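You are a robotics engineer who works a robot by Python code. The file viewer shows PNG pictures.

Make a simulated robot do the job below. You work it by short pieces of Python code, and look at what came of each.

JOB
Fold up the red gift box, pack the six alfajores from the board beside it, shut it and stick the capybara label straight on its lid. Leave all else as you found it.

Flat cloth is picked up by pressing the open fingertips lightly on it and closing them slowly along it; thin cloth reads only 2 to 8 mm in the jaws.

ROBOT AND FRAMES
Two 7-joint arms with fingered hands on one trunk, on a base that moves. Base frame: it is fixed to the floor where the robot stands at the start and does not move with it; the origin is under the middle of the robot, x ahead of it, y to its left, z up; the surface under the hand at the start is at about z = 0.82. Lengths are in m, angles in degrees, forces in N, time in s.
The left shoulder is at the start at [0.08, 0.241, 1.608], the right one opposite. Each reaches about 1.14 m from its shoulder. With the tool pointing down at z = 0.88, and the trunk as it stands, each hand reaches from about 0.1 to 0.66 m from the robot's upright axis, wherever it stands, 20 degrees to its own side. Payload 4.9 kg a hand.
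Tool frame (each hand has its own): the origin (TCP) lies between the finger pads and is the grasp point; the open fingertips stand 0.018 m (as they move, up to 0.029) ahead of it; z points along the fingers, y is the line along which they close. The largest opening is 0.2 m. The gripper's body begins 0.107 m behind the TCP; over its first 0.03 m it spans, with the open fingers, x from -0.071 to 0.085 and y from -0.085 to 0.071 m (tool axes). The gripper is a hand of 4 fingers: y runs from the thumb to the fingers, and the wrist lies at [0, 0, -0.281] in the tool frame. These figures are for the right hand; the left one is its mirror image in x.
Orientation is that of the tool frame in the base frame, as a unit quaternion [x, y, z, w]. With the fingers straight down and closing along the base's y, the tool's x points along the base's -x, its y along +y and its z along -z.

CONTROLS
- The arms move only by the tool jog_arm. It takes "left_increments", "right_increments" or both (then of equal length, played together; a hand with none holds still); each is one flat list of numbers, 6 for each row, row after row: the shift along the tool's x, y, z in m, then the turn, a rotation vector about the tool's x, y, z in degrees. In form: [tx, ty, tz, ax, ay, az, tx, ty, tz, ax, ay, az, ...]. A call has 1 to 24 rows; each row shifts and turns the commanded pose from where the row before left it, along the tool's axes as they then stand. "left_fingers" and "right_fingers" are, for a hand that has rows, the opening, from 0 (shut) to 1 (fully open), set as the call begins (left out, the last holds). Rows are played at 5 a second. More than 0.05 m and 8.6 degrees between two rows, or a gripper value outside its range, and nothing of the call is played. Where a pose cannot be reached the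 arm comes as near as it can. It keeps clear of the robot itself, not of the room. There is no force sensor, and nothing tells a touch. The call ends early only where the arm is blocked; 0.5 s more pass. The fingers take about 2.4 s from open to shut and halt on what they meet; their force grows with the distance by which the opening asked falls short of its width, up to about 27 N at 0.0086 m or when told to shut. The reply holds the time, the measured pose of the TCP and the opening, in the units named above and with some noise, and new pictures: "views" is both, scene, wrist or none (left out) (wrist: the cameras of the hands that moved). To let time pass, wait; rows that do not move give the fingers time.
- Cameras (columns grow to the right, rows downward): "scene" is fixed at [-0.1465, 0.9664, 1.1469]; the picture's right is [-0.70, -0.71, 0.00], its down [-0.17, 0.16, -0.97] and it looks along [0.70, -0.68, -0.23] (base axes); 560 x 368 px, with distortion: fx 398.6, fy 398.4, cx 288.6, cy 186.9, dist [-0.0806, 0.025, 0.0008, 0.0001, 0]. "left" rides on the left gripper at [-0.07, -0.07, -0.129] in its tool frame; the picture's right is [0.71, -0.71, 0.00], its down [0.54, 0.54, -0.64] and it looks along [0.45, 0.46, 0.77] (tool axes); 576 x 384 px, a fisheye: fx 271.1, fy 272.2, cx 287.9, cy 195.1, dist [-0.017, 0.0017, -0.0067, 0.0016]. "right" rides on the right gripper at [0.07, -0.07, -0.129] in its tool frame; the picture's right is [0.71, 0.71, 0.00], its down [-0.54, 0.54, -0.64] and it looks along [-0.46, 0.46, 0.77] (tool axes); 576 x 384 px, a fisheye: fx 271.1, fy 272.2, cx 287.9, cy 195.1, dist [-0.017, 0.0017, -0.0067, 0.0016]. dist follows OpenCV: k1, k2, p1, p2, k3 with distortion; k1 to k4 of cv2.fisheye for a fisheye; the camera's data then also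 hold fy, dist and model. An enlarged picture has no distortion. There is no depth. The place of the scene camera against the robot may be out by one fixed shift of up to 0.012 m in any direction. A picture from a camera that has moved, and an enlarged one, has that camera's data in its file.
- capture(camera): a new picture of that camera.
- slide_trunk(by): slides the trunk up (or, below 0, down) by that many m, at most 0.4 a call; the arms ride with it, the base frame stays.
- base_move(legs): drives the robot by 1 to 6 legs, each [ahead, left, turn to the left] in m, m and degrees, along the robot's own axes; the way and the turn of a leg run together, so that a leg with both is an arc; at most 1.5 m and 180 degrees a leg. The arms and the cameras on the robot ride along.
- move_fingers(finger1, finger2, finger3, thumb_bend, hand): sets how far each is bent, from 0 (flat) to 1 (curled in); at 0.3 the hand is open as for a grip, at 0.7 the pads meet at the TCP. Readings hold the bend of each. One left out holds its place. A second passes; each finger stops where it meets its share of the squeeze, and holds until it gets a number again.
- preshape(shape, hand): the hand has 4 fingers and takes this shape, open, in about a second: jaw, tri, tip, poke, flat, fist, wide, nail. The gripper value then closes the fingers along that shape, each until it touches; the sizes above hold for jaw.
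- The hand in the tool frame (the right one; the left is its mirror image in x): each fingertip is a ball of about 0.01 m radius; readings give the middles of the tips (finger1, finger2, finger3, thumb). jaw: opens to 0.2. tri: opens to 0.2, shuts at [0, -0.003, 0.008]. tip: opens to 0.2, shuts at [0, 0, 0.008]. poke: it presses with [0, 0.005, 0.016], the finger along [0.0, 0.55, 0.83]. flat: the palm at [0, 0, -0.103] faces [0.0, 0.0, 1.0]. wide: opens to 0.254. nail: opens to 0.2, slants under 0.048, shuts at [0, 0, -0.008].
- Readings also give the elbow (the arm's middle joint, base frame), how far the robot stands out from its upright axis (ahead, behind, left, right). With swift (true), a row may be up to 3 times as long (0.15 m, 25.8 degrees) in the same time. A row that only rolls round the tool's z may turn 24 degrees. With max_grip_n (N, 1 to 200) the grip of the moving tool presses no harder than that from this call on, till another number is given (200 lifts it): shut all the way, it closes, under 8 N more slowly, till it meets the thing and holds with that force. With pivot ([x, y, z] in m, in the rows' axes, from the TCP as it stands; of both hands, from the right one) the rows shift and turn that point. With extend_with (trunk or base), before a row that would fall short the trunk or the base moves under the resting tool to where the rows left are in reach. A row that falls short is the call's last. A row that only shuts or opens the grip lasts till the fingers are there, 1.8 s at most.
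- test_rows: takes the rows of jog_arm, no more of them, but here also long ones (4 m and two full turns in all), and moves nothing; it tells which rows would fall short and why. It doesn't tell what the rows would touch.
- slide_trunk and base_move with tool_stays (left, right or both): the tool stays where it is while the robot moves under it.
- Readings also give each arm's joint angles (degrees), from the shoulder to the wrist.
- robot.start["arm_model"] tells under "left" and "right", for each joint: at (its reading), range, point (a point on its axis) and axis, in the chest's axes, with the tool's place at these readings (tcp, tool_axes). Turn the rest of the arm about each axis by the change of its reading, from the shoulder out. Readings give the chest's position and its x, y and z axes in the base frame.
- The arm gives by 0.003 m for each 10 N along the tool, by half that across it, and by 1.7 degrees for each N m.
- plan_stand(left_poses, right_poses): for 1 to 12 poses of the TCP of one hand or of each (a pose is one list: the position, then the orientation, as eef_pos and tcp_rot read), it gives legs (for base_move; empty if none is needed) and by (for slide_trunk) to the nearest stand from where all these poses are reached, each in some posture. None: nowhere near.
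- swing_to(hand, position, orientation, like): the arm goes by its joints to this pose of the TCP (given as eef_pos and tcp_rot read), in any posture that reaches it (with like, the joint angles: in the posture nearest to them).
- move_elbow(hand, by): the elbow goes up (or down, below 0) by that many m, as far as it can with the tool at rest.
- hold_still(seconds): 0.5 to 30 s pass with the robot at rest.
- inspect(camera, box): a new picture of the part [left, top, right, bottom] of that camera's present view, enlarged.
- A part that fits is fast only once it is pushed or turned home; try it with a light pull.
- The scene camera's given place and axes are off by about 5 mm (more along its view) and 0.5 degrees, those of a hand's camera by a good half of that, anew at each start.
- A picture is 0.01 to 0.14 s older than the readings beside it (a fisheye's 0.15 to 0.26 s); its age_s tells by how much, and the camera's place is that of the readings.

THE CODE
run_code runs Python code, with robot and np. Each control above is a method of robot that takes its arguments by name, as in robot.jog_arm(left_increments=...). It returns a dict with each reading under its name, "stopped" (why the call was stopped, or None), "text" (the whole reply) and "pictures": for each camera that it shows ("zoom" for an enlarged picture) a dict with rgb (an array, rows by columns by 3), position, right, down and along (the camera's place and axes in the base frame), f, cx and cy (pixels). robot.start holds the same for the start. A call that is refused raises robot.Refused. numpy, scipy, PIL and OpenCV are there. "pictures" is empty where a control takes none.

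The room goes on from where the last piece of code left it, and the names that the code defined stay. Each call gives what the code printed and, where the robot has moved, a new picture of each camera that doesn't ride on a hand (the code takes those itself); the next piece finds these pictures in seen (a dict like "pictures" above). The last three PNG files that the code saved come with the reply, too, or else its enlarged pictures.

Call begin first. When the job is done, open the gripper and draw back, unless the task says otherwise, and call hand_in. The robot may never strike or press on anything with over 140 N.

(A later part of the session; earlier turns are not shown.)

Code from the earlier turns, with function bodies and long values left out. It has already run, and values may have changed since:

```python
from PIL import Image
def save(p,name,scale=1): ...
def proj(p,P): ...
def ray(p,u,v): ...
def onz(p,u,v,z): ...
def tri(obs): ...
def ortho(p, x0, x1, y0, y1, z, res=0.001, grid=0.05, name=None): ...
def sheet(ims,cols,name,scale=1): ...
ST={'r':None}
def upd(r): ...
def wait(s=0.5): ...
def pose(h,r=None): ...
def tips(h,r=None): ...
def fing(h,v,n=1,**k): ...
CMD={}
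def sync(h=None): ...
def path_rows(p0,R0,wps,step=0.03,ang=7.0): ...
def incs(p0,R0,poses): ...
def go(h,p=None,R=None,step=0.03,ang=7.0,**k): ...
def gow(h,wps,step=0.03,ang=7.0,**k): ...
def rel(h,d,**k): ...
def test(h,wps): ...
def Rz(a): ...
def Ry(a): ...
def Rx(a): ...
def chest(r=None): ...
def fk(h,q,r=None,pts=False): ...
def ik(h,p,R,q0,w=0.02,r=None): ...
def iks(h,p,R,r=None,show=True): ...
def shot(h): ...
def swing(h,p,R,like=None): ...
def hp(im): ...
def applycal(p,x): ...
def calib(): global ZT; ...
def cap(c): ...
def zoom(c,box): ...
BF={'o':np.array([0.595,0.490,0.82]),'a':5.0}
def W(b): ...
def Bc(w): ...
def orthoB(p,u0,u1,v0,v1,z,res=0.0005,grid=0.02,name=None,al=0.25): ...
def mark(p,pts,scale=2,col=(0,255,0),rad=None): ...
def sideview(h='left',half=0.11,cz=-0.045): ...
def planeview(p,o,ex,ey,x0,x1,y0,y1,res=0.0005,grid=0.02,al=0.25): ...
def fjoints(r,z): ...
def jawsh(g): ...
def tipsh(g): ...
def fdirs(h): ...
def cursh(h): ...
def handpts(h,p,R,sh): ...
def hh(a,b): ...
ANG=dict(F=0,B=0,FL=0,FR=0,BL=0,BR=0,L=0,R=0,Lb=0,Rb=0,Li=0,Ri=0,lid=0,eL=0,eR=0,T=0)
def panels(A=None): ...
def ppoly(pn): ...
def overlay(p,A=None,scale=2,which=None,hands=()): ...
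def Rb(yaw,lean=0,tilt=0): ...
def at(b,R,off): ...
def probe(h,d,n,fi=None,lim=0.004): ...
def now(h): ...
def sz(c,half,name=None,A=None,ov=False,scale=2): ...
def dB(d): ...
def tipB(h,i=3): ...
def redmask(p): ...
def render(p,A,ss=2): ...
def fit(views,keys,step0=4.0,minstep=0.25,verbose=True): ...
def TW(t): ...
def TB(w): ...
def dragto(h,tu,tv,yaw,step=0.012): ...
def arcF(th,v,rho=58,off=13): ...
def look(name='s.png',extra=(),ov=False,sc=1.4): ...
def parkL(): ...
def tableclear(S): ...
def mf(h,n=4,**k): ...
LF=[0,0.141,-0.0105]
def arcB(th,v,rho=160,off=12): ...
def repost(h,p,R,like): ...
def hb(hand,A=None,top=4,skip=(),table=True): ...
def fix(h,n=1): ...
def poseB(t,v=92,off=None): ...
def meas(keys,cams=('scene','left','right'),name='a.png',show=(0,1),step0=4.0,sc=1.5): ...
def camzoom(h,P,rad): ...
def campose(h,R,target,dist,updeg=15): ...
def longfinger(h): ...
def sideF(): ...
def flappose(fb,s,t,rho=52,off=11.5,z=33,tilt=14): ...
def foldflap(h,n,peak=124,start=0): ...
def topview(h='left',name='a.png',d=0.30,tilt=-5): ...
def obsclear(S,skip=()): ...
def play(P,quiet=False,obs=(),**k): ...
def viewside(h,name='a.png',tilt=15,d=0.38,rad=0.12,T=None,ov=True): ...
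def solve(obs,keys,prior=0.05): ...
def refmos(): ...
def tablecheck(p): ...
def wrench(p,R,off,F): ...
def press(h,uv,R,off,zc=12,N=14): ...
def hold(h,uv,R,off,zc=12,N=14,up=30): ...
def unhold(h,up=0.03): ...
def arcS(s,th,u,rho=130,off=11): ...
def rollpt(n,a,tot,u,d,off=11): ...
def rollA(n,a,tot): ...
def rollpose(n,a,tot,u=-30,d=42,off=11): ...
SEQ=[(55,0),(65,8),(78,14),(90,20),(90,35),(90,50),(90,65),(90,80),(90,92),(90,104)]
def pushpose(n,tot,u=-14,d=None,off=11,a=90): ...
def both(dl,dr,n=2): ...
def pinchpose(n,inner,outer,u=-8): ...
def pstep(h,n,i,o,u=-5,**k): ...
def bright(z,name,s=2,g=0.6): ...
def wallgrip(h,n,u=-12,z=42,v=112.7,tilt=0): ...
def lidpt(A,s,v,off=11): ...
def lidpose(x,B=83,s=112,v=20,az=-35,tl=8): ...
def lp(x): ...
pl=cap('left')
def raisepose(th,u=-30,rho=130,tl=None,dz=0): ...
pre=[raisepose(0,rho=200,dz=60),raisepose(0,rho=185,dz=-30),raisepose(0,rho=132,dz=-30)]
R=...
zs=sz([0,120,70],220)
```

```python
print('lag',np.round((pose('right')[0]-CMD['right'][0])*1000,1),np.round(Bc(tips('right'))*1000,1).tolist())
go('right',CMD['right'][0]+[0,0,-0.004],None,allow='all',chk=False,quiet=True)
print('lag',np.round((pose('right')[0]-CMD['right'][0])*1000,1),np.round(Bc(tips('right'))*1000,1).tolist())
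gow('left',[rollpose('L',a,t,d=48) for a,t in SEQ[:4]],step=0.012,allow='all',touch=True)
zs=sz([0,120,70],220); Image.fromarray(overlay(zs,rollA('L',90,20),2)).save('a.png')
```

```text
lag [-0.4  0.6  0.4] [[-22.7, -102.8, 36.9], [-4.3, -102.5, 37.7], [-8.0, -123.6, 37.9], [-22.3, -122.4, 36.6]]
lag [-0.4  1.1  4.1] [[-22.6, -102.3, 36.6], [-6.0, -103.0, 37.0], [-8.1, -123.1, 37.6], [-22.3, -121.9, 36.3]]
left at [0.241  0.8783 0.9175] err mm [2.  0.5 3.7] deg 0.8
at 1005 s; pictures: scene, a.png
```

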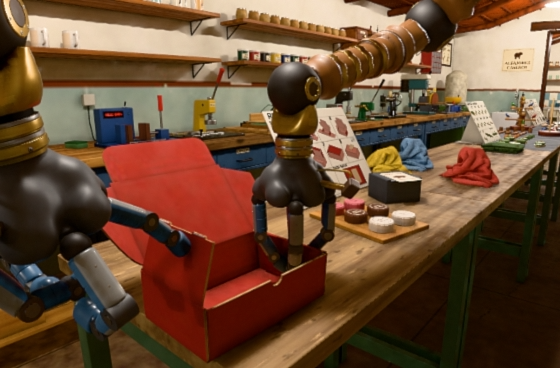

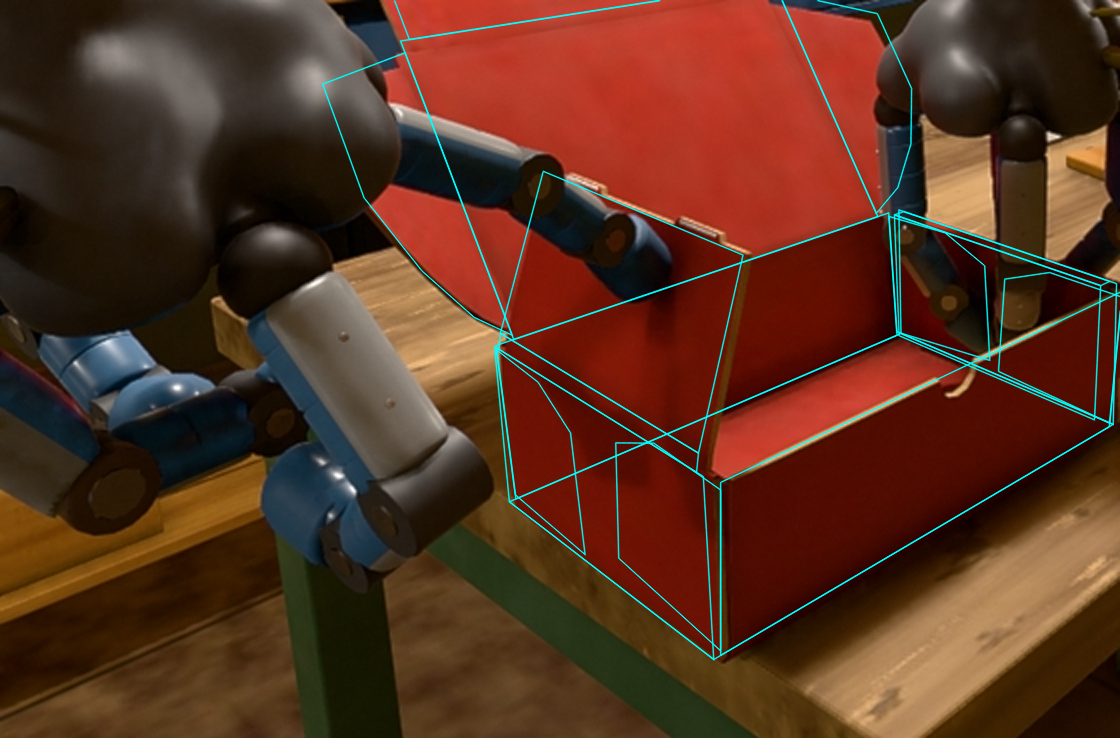

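```python
gow('left',[rollpose('L',90,t,d=46) for t in (35,50,65,80,92,104)],step=0.008,ang=3,allow='all',touch=True)
zs=sz([0,90,70],170); Image.fromarray(overlay(zs,rollA('L',90,104),2,which=['none'])).save('a.png')
pr=cap('right'); Image.fromarray(overlay(pr,rollA('L',90,104),2,which=['none'])).save('r.png')
print(np.round(Bc(tips('left')[1])*1000,1), rollpt('L',90,104,-30,46))
```

```text
left at [0.2415 0.8366 0.9103] err mm [ 1.3 -0.2  3.2] deg 0.7
[-29.4  61.6  84.1] [-30.      63.1892  78.3545]
at 1007 s; pictures: scene, a.png, r.png
```

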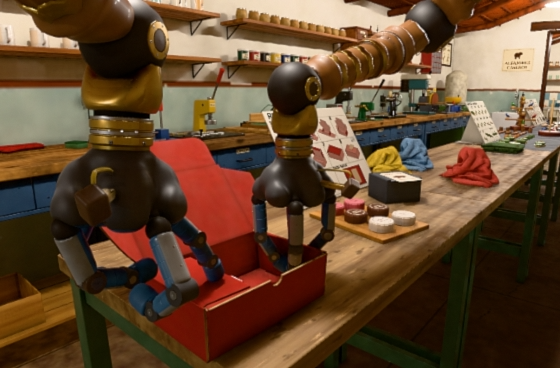

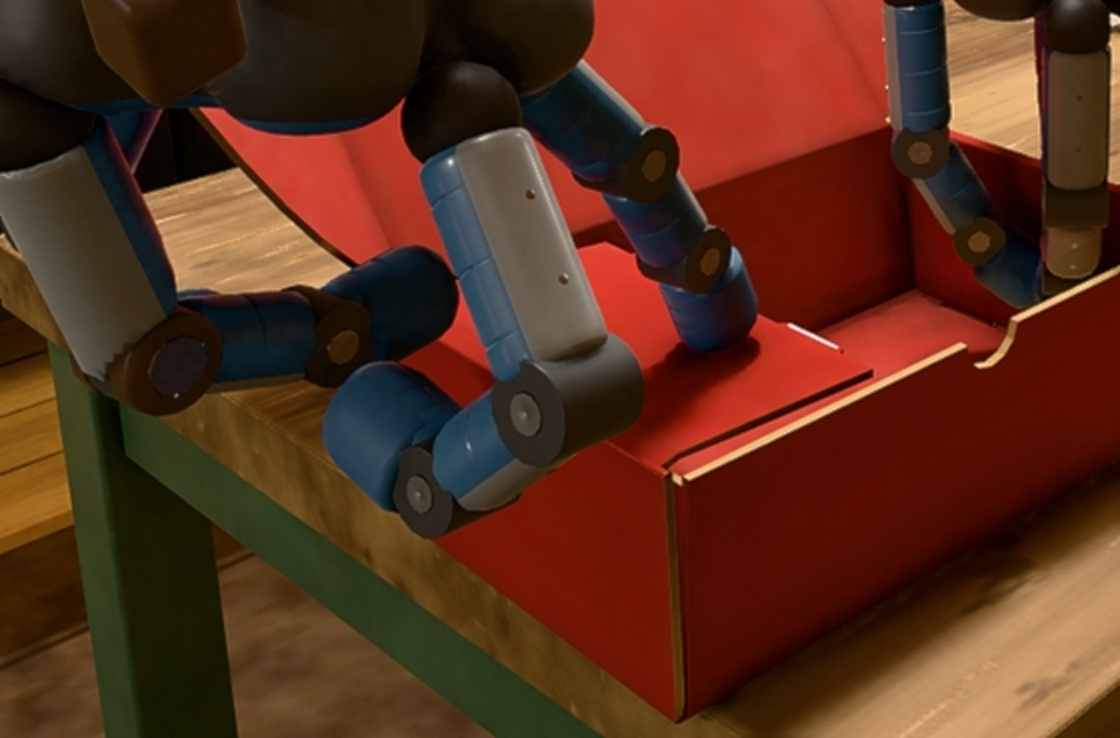

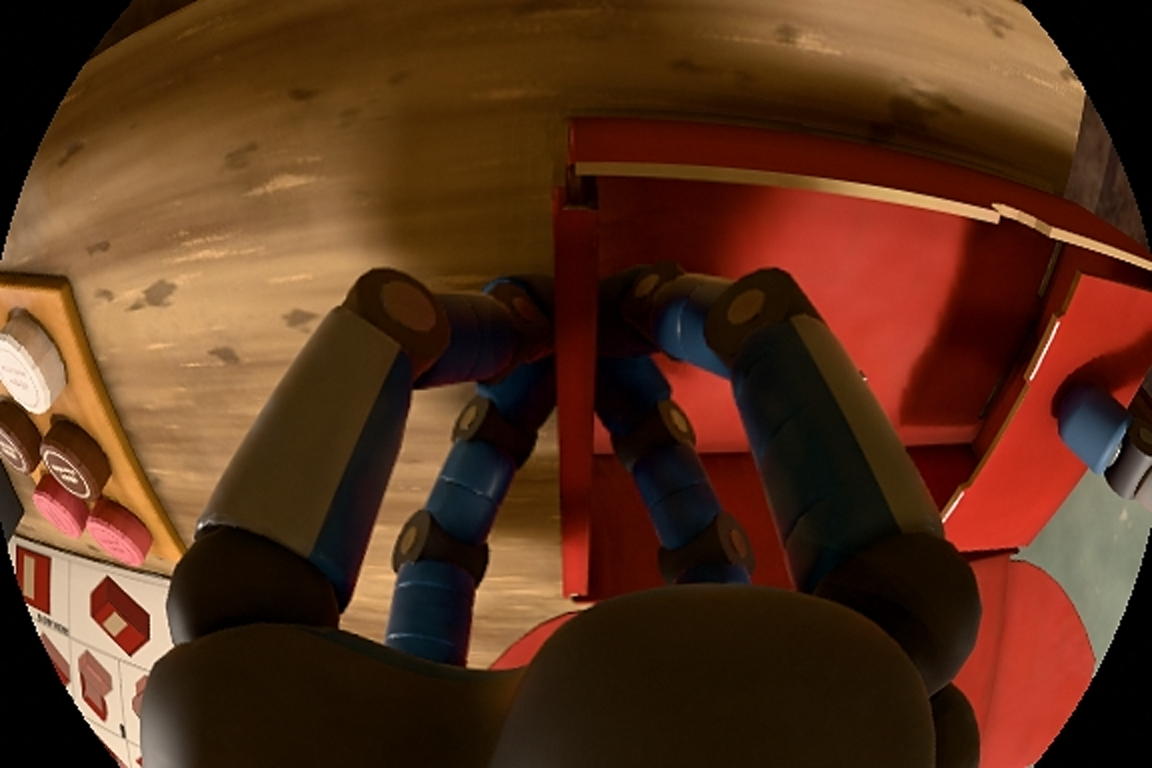

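```python
gow('left',[rollpose('L',90,t,d=44) for t in (115,125,135,145)],step=0.006,ang=3,allow='all',touch=True)
print(np.round(Bc(tips('left')[1])*1000,1), rollpt('L',90,145,-30,44))
zs=sz([0,90,70],170); Image.fromarray(overlay(zs,rollA('L',90,145),2,which=['L','Li'])).save('a.png')
pr=camzoom('right',W([0,0.09,0.04]),0.1); Image.fromarray(overlay(pr,rollA('L',90,145),2,which=['L','Li'])).save('r.png')
```

```text
left at [0.241  0.8479 0.8787] err mm [ 1.4 -0.7  2.6] deg 1.0
[-25.3  77.9  50.6] [-30.      75.0759  46.8716]
at 1010 s; pictures: scene, a.png, r.png
```

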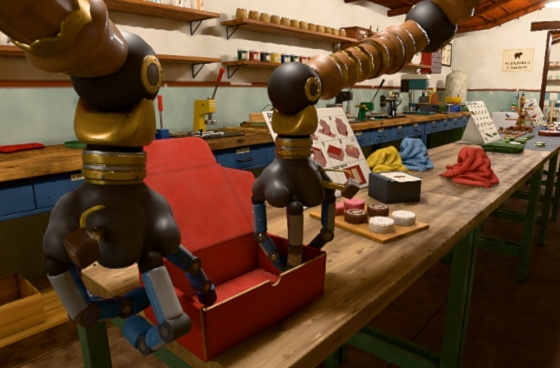

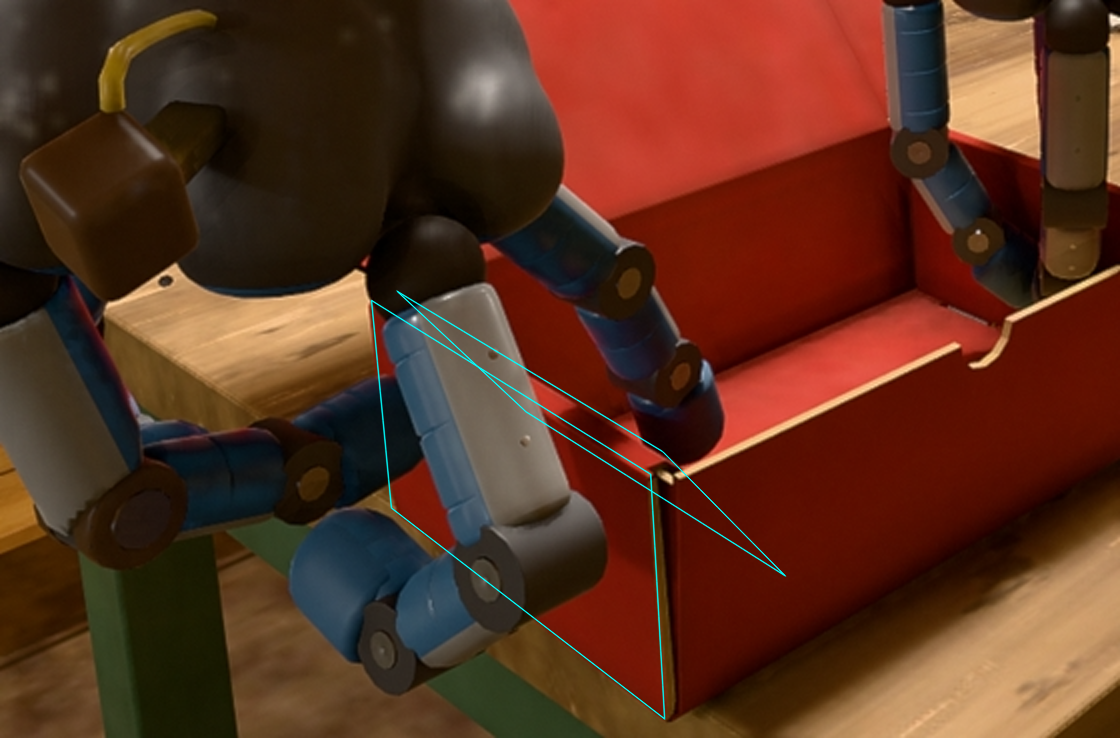

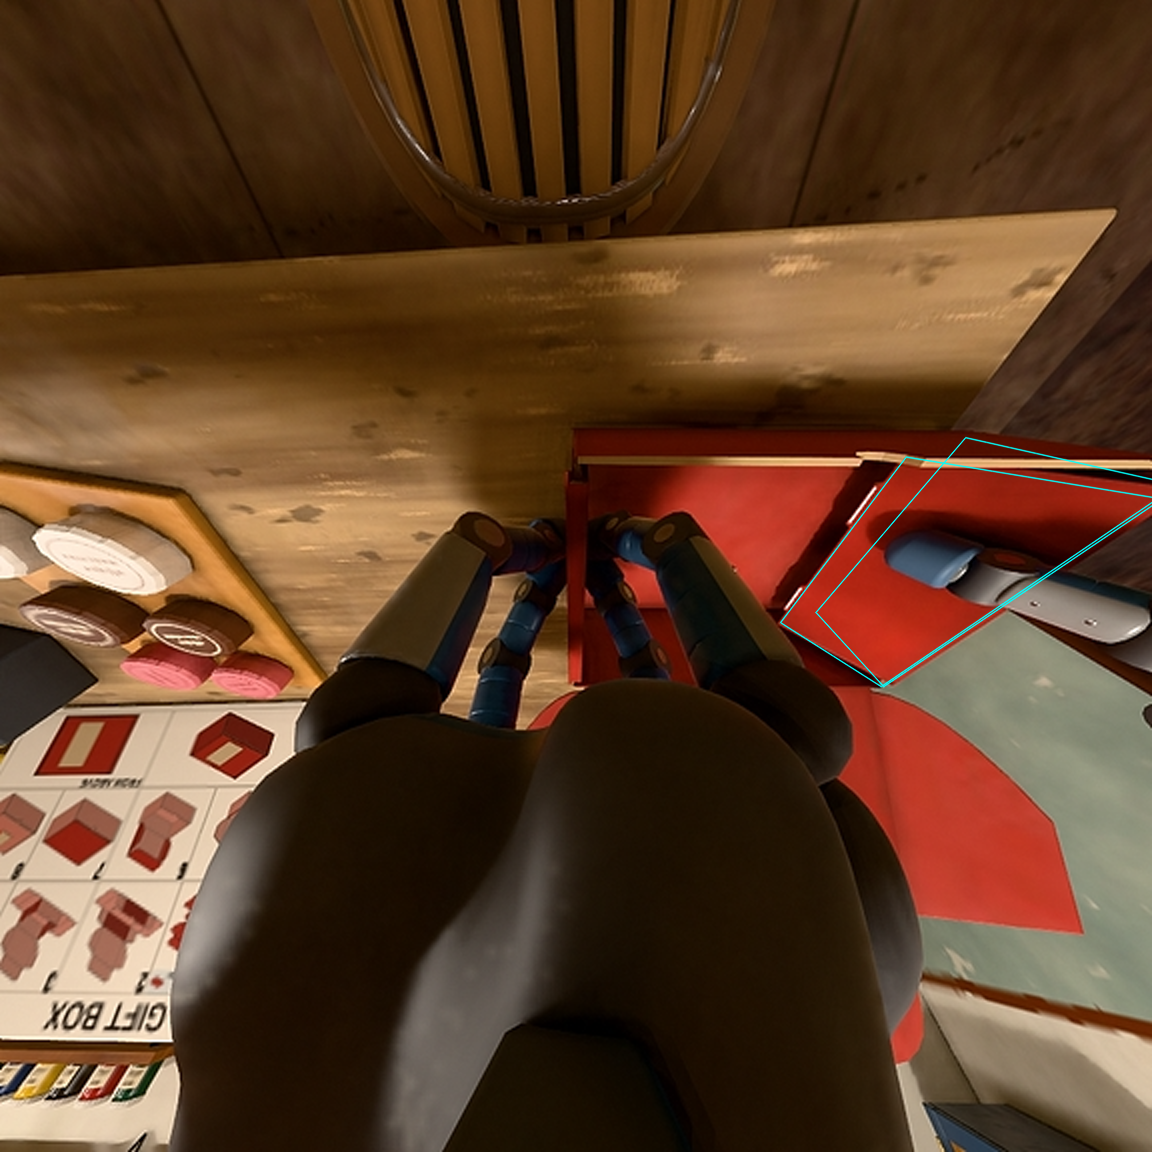

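```python
def rp2(t,d=44,u=-27):
    tl=np.interp(t,[145,160],[-8,-17]); R=Rb(-80,-80,tl); return at(rollpt('L',90,t,u,d),R,LF),R
print(hb(handpts('left',*rp2(160),'long'),rollA('L',90,160),5))
gow('left',[rp2(t) for t in (150,155,160)],step=0.005,ang=2,allow='all',touch=True)
print(np.round(Bc(tips('left')[1])*1000,1), rollpt('L',90,160,-27,44))
p1=cap('right')
gow('left',[rp2(t) for t in (150,140)]+[rollpose('L',90,t,d=44) for t in (125,110,95)],step=0.008,ang=3,allow='all',touch=True); wait(.6)
p2=cap('right')
Image.fromarray(np.hstack([overlay(p1,rollA('L',90,160),3,which=['Li'])[200:900,1100:],overlay(p2,rollA('L',90,120),3,which=['Li'])[200:900,1100:]])).save('r.png')
zs=sz([0,90,70],170); Image.fromarray(overlay(zs,rollA('L',88,120),2,which=['L','Li'])).save('a.png')
```

```text
[(-1, 'Li', 'f2t'), (3, 'Lb', 'f2m'), (9, 'FL', 'f2m'), (10, 'L', 'f2m'), (25, 'floor', 'f2t')]
left at [0.2433 0.8547 0.8917] err mm [0.4 0.4 2.4] deg 0.8
[-27.8  80.9  43.5] [-27.      83.7208  38.1313]
left at [0.2419 0.841  0.9126] err mm [1.9 1.2 1.4] deg 0.6
at 1015 s; pictures: scene, r.png, a.png
```

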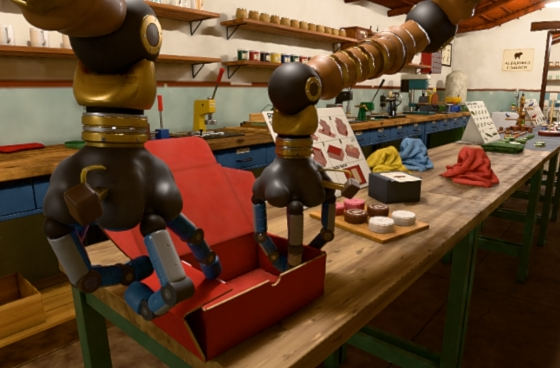

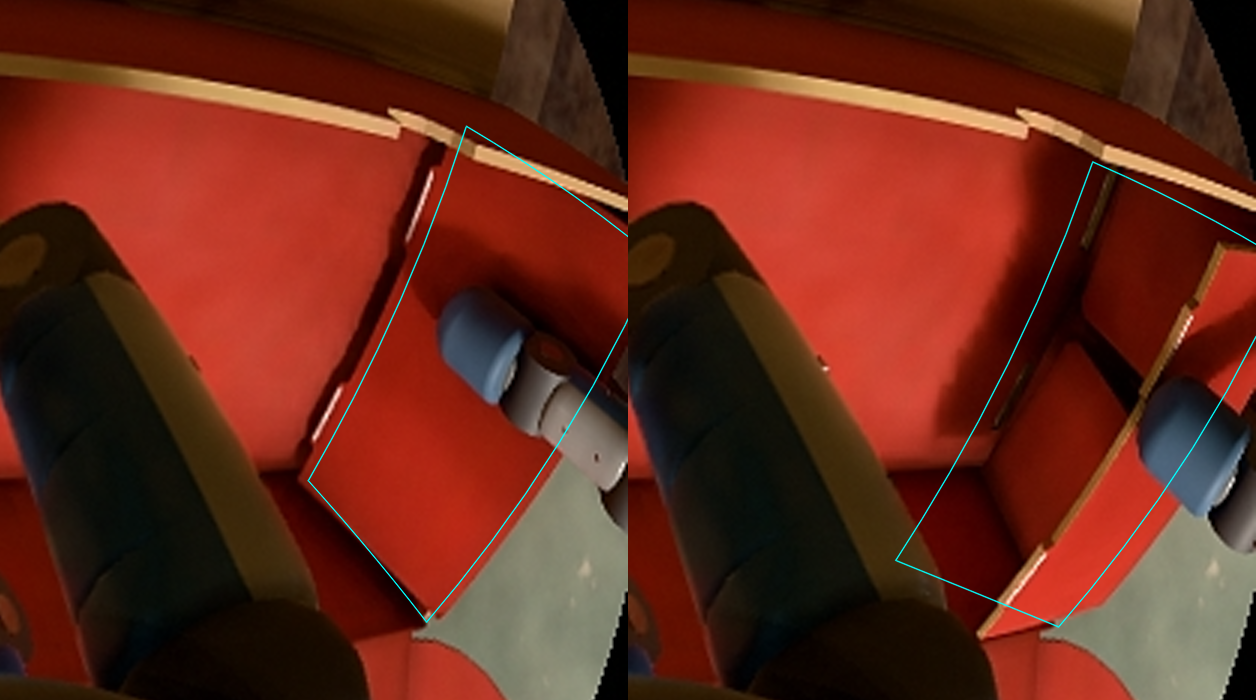

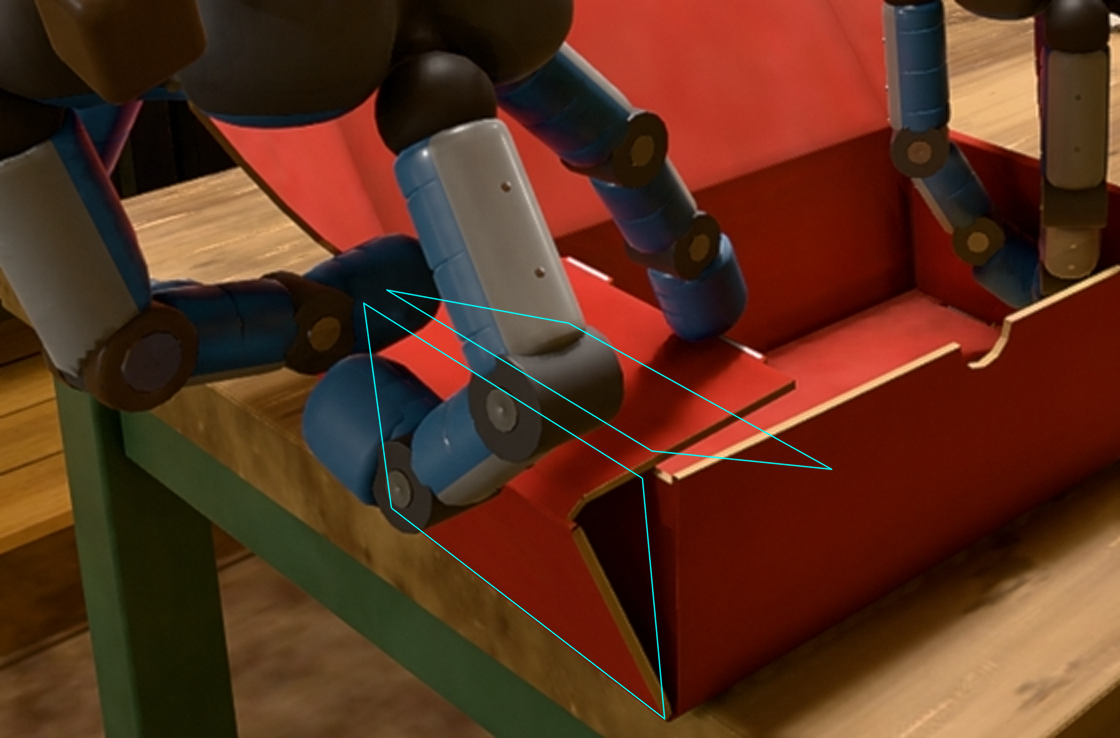

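```python
rel('left',[0,0.0,0.05],allow='all'); 
p,R,g=pinchpose('L',(90,190),(180,170),u=-20)
ANG.update(rollA('L',62,105))
go('left',p,R); upd(robot.preshape(shape='jaw',hand='left')); wait(1); fing('left',0.56,3); wait(1)
pl=cap('left'); Image.fromarray(overlay(pl,None,2)).save('l.png')
zs=sz([0,90,70],170); Image.fromarray(overlay(zs,None,2,which=['L','Li','F'])).save('a.png')
```

```text
left at [0.2407 0.8394 0.9624] err mm [ 0.7 -0.4  1.2] deg 0.8
left at [0.28   0.7731 1.0092] err mm [2.2 0.  1.4] deg 0.3
at 1024 s; pictures: scene, l.png, a.png
```

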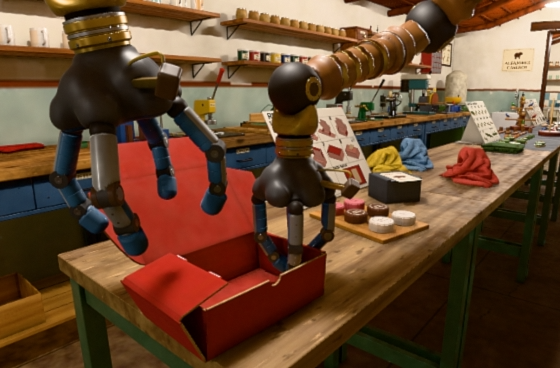

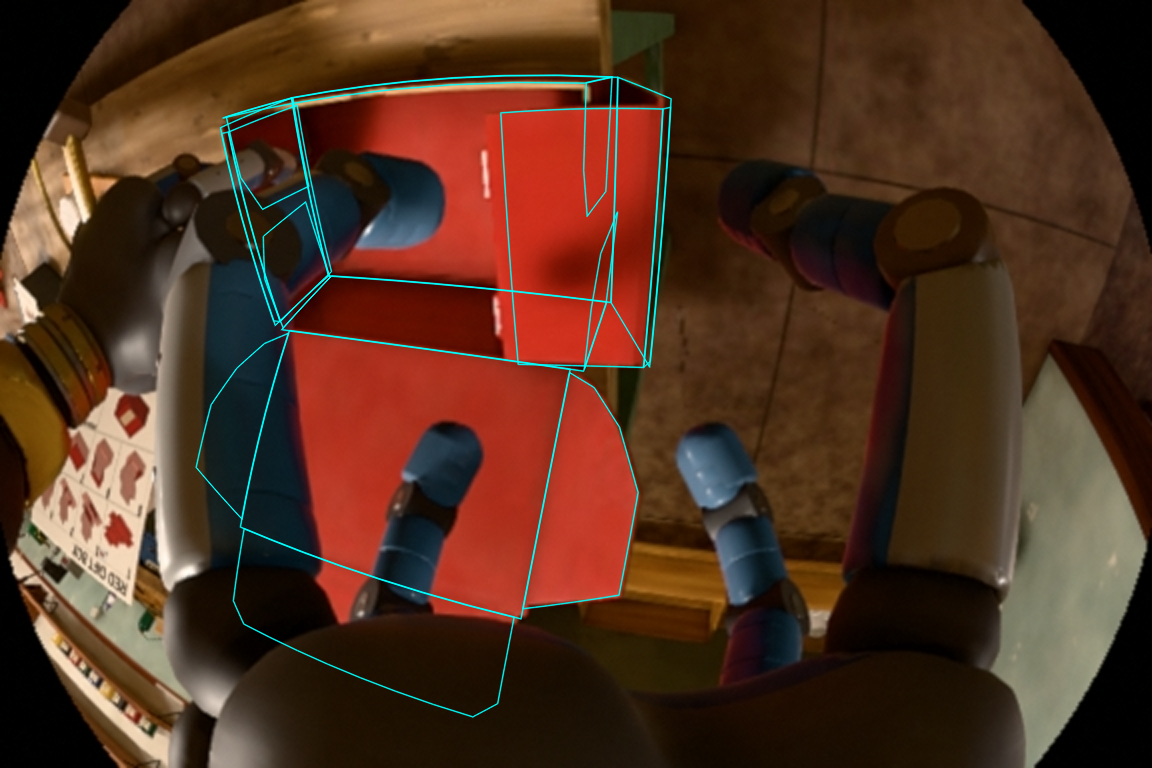

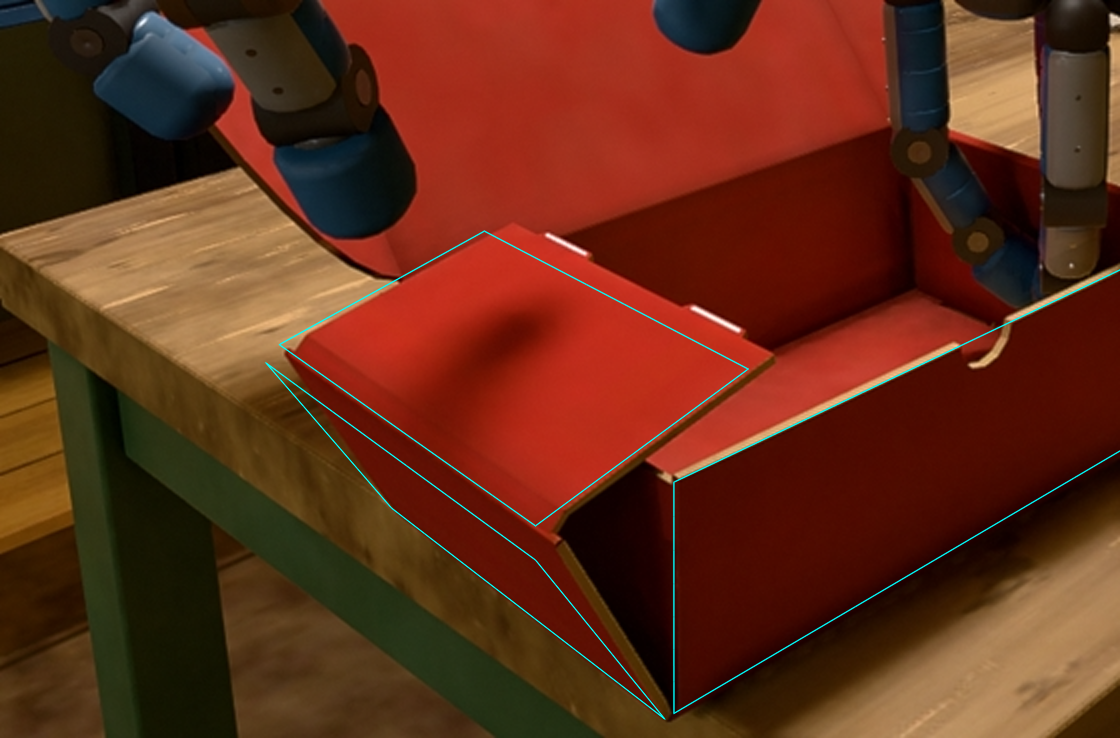

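```python
ANG.update(rollA('L',66,98))
WL=[((72,135),(168,95)),((72,110),(168,62)),((66,98),(150,60)),((62,88),(134,60)),((62,74),(132,62)),((63,62),(132,60)),((65,52),(131,54)),((69,42),(130,48)),((74,33),(129,42)),((82,26),(128,35)),((92,24),(127,31))]
AL=[(66,98),(66,98),(75,98),(88,98),(90,108),(90,120),(90,130),(90,142),(90,152),(90,163),(90,175)]
for (i,o),(a,t) in zip(WL,AL):
    p,R,g=pinchpose('L',i,o,-3); H=handpts('left',p,R,jawsh(g*.2))
    print(i,o,'%.2f'%g,hb(H,rollA('L',a,t),4),hh(H,now('right')))
print(test('left',[pinchpose('L',i,o,-3)[:2] for i,o in WL]))
```

```text
(72, 135) (168, 95) 0.64 [(21, 'Lb', 'f3t'), (21, 'Li', 'f3t'), (23, 'L', 'f3t'), (29, 'eL', 'f3d')] (111, 'f1d', 'palm')
(72, 110) (168, 62) 0.66 [(5, 'Li', 'f2t'), (11, 'L', 'f3t'), (11, 'Lb', 'f3t'), (32, 'F', 'f1t')] (119, 'f1d', 'palm')
(66, 98) (150, 60) 0.55 [(0, 'Li', 'f1t'), (6, 'L', 'f3t'), (6, 'Lb', 'f3d'), (22, 'BL', 'f3t')] (115, 'f1d', 'palm')
(62, 88) (134, 60) 0.45 [(2, 'Li', 'f2t'), (4, 'L', 'f4t'), (5, 'BL', 'f3t'), (8, 'Lb', 'f4d')] (107, 'f1m', 'palm')
(62, 74) (132, 62) 0.40 [(-1, 'Li', 'f1t'), (3, 'BL', 'f3t'), (4, 'L', 'f4t'), (6, 'Lb', 'f3d')] (96, 'palm', 'palm')
(63, 62) (132, 60) 0.39 [(-2, 'Li', 'f1t'), (3, 'BL', 'f3t'), (4, 'L', 'f3t'), (6, 'Lb', 'f3d')] (74, 'palm', 'palm')
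(65, 52) (131, 54) 0.37 [(-3, 'Li', 'f1t'), (2, 'BL', 'f3t'), (3, 'L', 'f4t'), (7, 'FL', 'f4t')] (65, 'palm', 'palm')
(69, 42) (130, 48) 0.33 [(-2, 'Li', 'f2t'), (1, 'BL', 'f3t'), (2, 'L', 'f3d'), (6, 'FL', 'f4d')] (56, 'palm', 'palm')
(74, 33) (129, 42) 0.29 [(-1, 'BL', 'f3d'), (-1, 'Li', 'f2t'), (1, 'L', 'f4d'), (4, 'FL', 'f4d')] (49, 'palm', 'palm')
(82, 26) (128, 35) 0.23 [(-2, 'BL', 'f3d'), (-1, 'Li', 'f2t'), (0, 'L', 'f3d'), (4, 'FL', 'f4d')] (50, 'palm', 'palm')
(92, 24) (127, 31) 0.15 [(-3, 'BL', 'f3t'), (-1, 'L', 'f3t'), (1, 'Li', 'f1t'), (3, 'FL', 'f4d')] (54, 'palm', 'palm')
every row is in reach
left fingertips at the last pose, as now bent (base frame): [[0.254, 0.698, 0.841], [0.347, 0.703, 0.841], [0.342, 0.793, 0.859], [0.25, 0.789, 0.859]]
at 1024 s; pictures: scene
```

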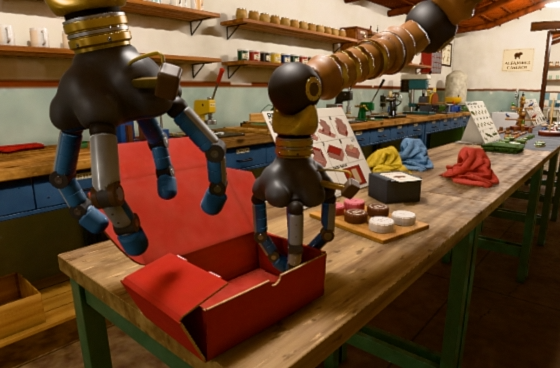

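```python
p,R,g=pinchpose('L',*WL[0],-3); go('left',p,R,left_fingers=0.65); 
p,R,g=pinchpose('L',*WL[1],-3); go('left',p,R,step=0.012,allow='all'); fix('left')
for i,o in [((66,98),(150,60)),((61,88),(133,60)),((61,75),(130,62))]: pstep('left','L',i,o,u=-3)
pl=cap('left'); Image.fromarray(overlay(pl,rollA('L',90,108),2)).save('l.png')
zs=sz([0,90,70],170); Image.fromarray(overlay(zs,rollA('L',90,108),2,which=['L','Li','F'])).save('a.png')
```

```text
left at [0.2989 0.7597 0.9415] err mm [ 3.4 -0.6 -0.9] deg 0.5
left at [0.2979 0.7601 0.9145] err mm [ 2.4 -0.7  1.3] deg 0.3
left fixed [1.5 0.3 0.4] deg 0.3
(66, 98) (150, 60) g 0.552 [[-47.1, 66.4, 99.7], [41.3, 65.8, 99.0], [42.9, 149.6, 61.6], [-48.4, 150.3, 61.5]]
(61, 88) (133, 60) g 0.446 [[-46.0, 59.6, 91.4], [29.8, 57.9, 90.5], [35.2, 134.7, 64.1], [-41.4, 135.7, 64.3]]
(61, 75) (130, 62) g 0.396 [[-45.6, 60.5, 77.3], [30.5, 57.5, 78.7], [35.0, 135.6, 64.2], [-41.7, 137.4, 65.9]]
at 1032 s; pictures: scene, l.png, a.png
```

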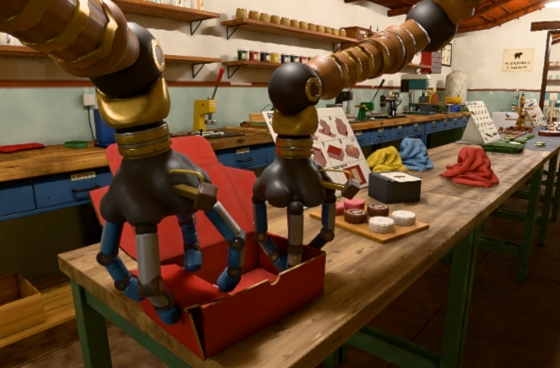

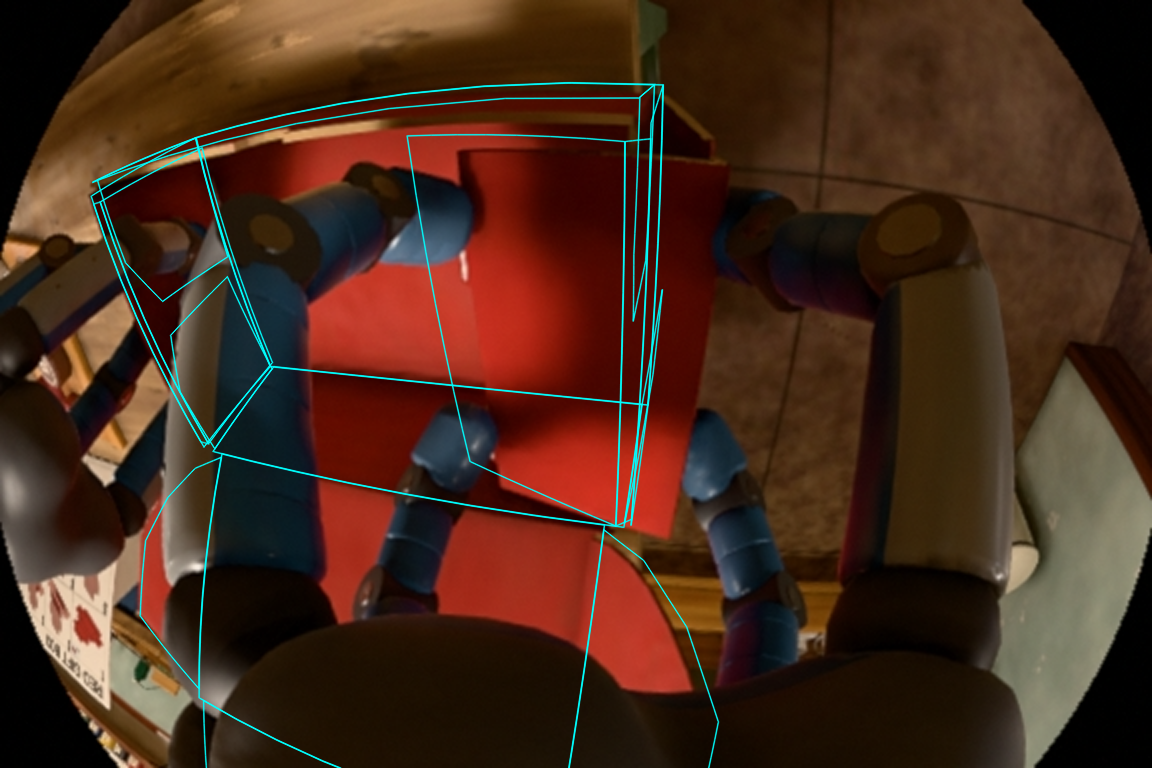

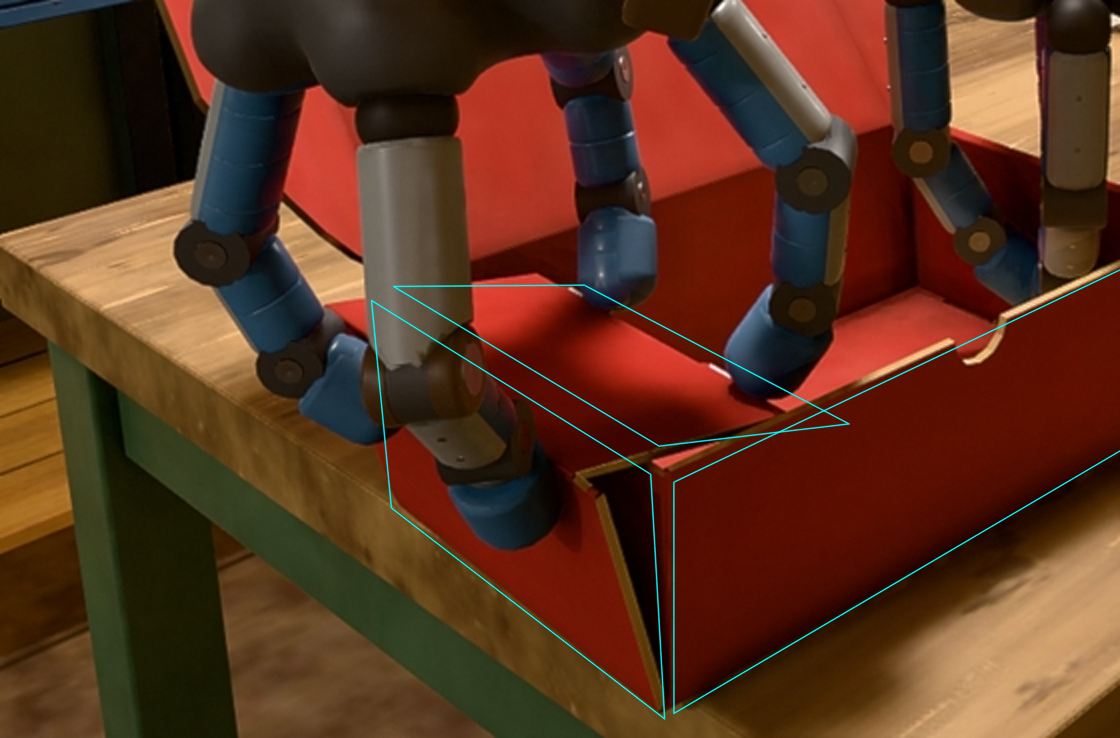

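```python
for i,o in [((60,98),(133,63)),((55,98),(124,60))]: pstep('left','L',i,o,u=0)
pl=cap('left'); Image.fromarray(overlay(pl,rollA('L',90,100),2)).save('l.png')
zs=sz([0,90,70],170); Image.fromarray(overlay(zs,rollA('L',90,100),2,which=['L','Li','F'])).save('a.png')
```

```text
(60, 98) (133, 63) g 0.472 [[-44.7, 61.1, 98.5], [31.1, 57.6, 99.4], [34.7, 134.8, 64.3], [-42.9, 136.0, 63.4]]
(55, 98) (124, 60) g 0.457 [[-45.0, 56.6, 99.2], [30.7, 53.0, 100.4], [33.5, 129.7, 62.2], [-42.2, 130.5, 62.3]]
at 1036 s; pictures: scene, l.png, a.png
```

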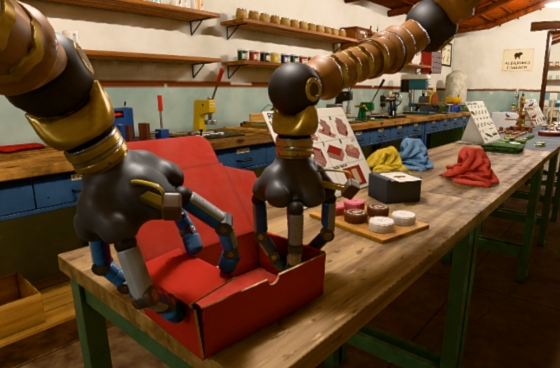

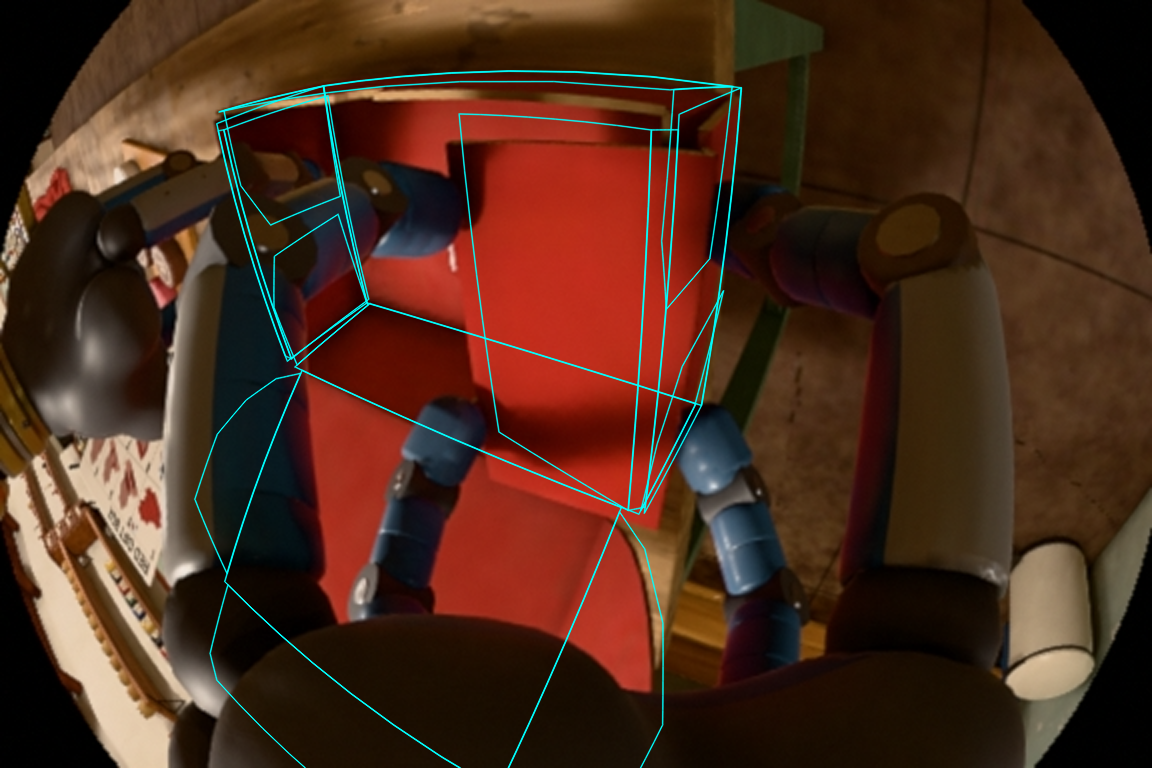

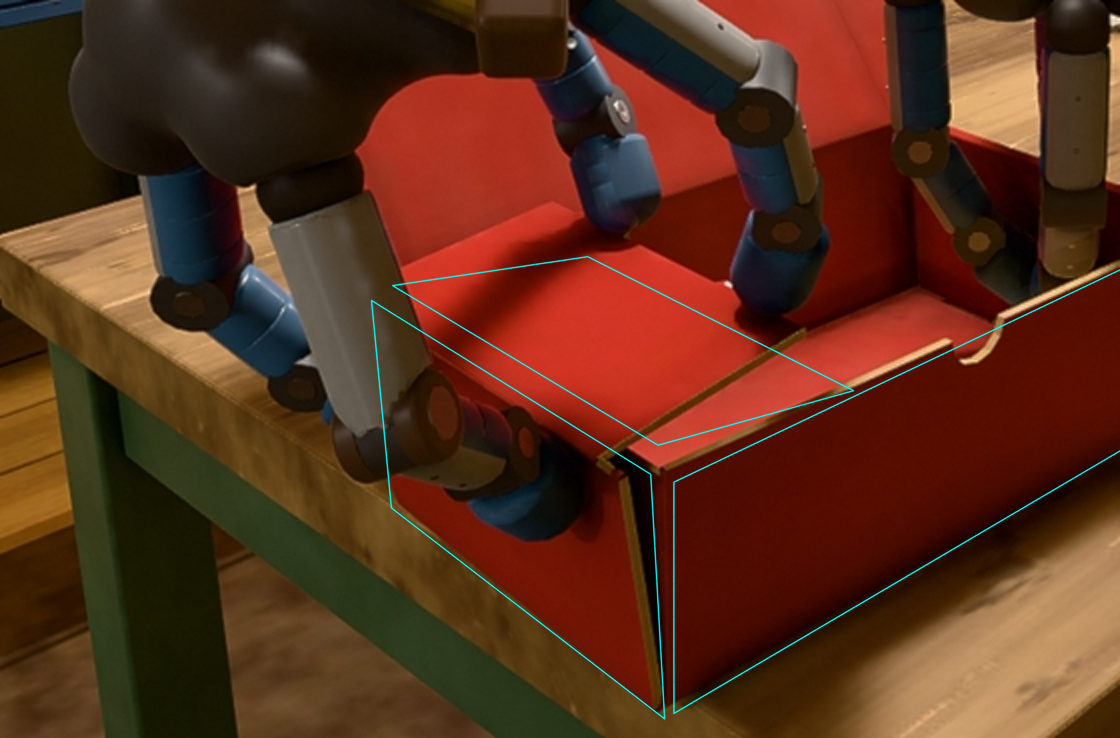

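```python
for i,o in [((32,108),(128,60)),((34,112),(124,61))]: pstep('left','L',i,o,u=2)
pl=cap('left'); Image.fromarray(overlay(pl,rollA('L',90,92),2)).save('l.png')
zs=sz([0,90,70],170); Image.fromarray(overlay(zs,rollA('L',90,92),2,which=['L','Li','F'])).save('a.png')
```

```text
(32, 108) (128, 60) g 0.659 [[-34.1, 50.7, 103.4], [38.1, 49.6, 103.7], [43.1, 121.1, 67.7], [-43.6, 122.2, 67.0]]
(34, 112) (124, 61) g 0.631 [[-48.9, 34.3, 112.7], [52.9, 34.2, 112.8], [59.3, 126.0, 60.6], [-53.2, 126.9, 59.0]]
at 1039 s; pictures: scene, l.png, a.png
```

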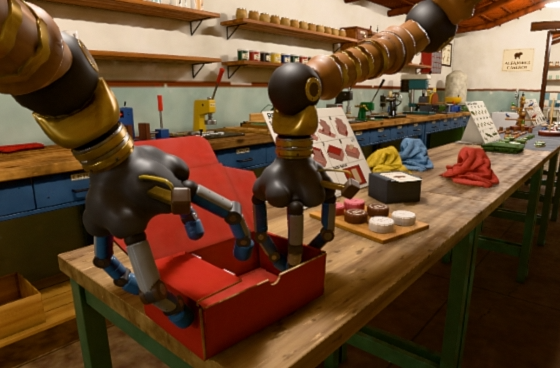

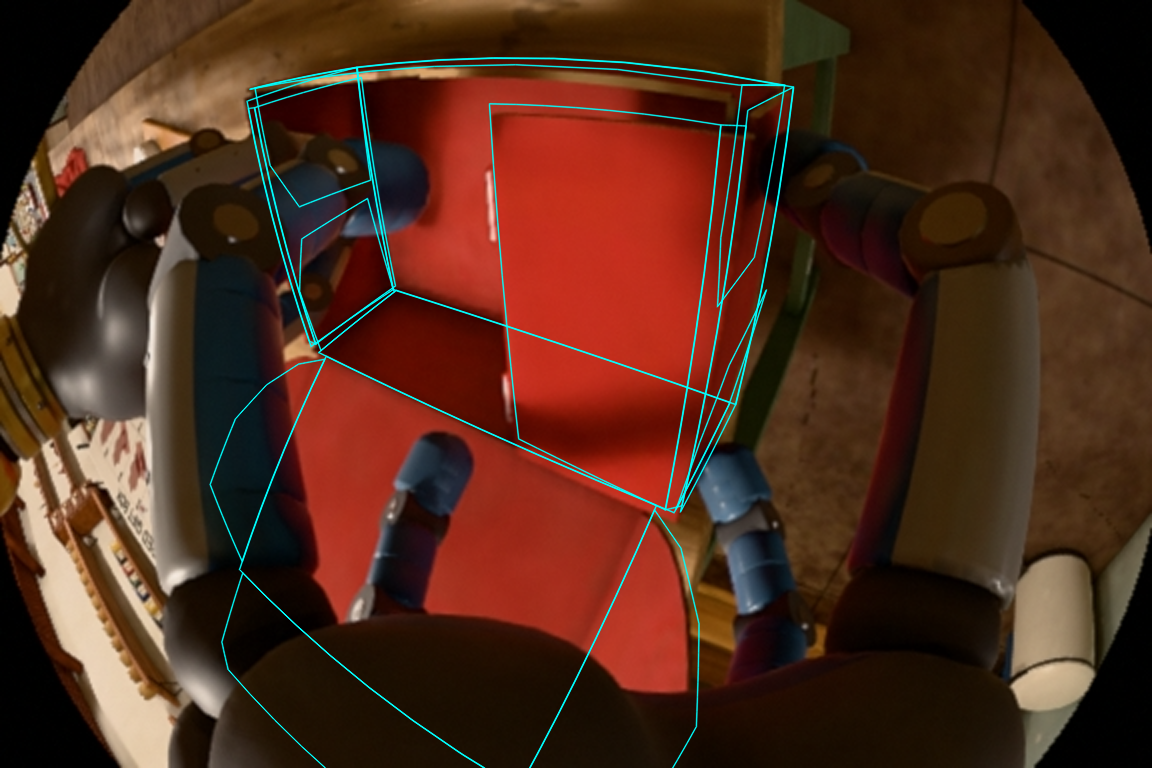

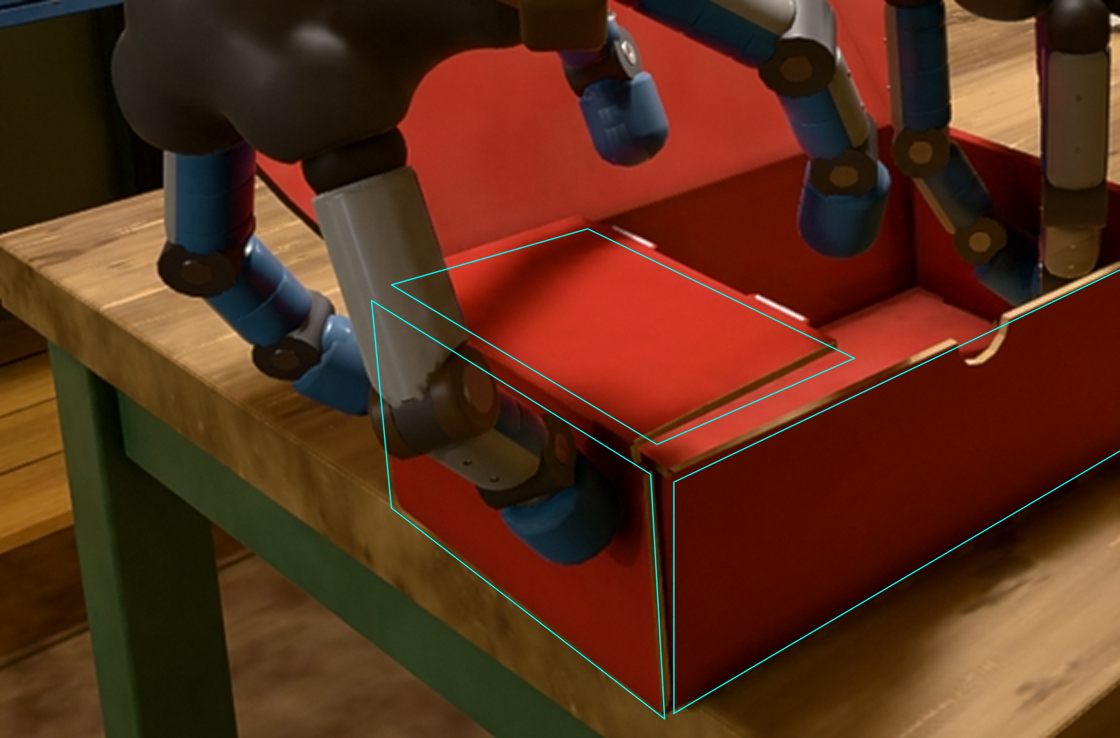

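```python
for i,o in [((48,110),(123,62)),((62,104),(123,62)),((64,90),(123,61)),((63,76),(124,60)),((63,63),(125,58))]: pstep('left','L',i,o,u=1)
pl=cap('left'); Image.fromarray(overlay(pl,rollA('L',90,118),2)).save('l.png')
zs=sz([0,90,70],170); Image.fromarray(overlay(zs,rollA('L',90,118),2,which=['L','Li','F'])).save('a.png')
```

```text
(48, 110) (123, 62) g 0.530 [[-32.4, 58.3, 105.8], [36.3, 57.3, 106.2], [43.9, 123.1, 64.2], [-41.5, 122.6, 63.8]]
(62, 104) (123, 62) g 0.424 [[-30.1, 67.5, 105.0], [34.3, 66.8, 104.9], [39.3, 125.6, 63.7], [-36.2, 124.7, 63.7]]
(64, 90) (123, 61) g 0.365 [[-24.8, 73.1, 89.4], [26.6, 73.1, 89.7], [32.8, 125.5, 63.3], [-32.2, 124.1, 63.4]]
(63, 76) (124, 60) g 0.346 [[-25.7, 67.8, 76.7], [26.1, 68.6, 77.0], [32.5, 123.5, 61.3], [-30.6, 123.6, 61.7]]
(63, 63) (125, 58) g 0.340 [[-26.5, 66.9, 64.4], [26.0, 67.6, 64.5], [30.2, 123.9, 59.2], [-31.9, 125.2, 59.6]]
at 1048 s; pictures: scene, l.png, a.png
```

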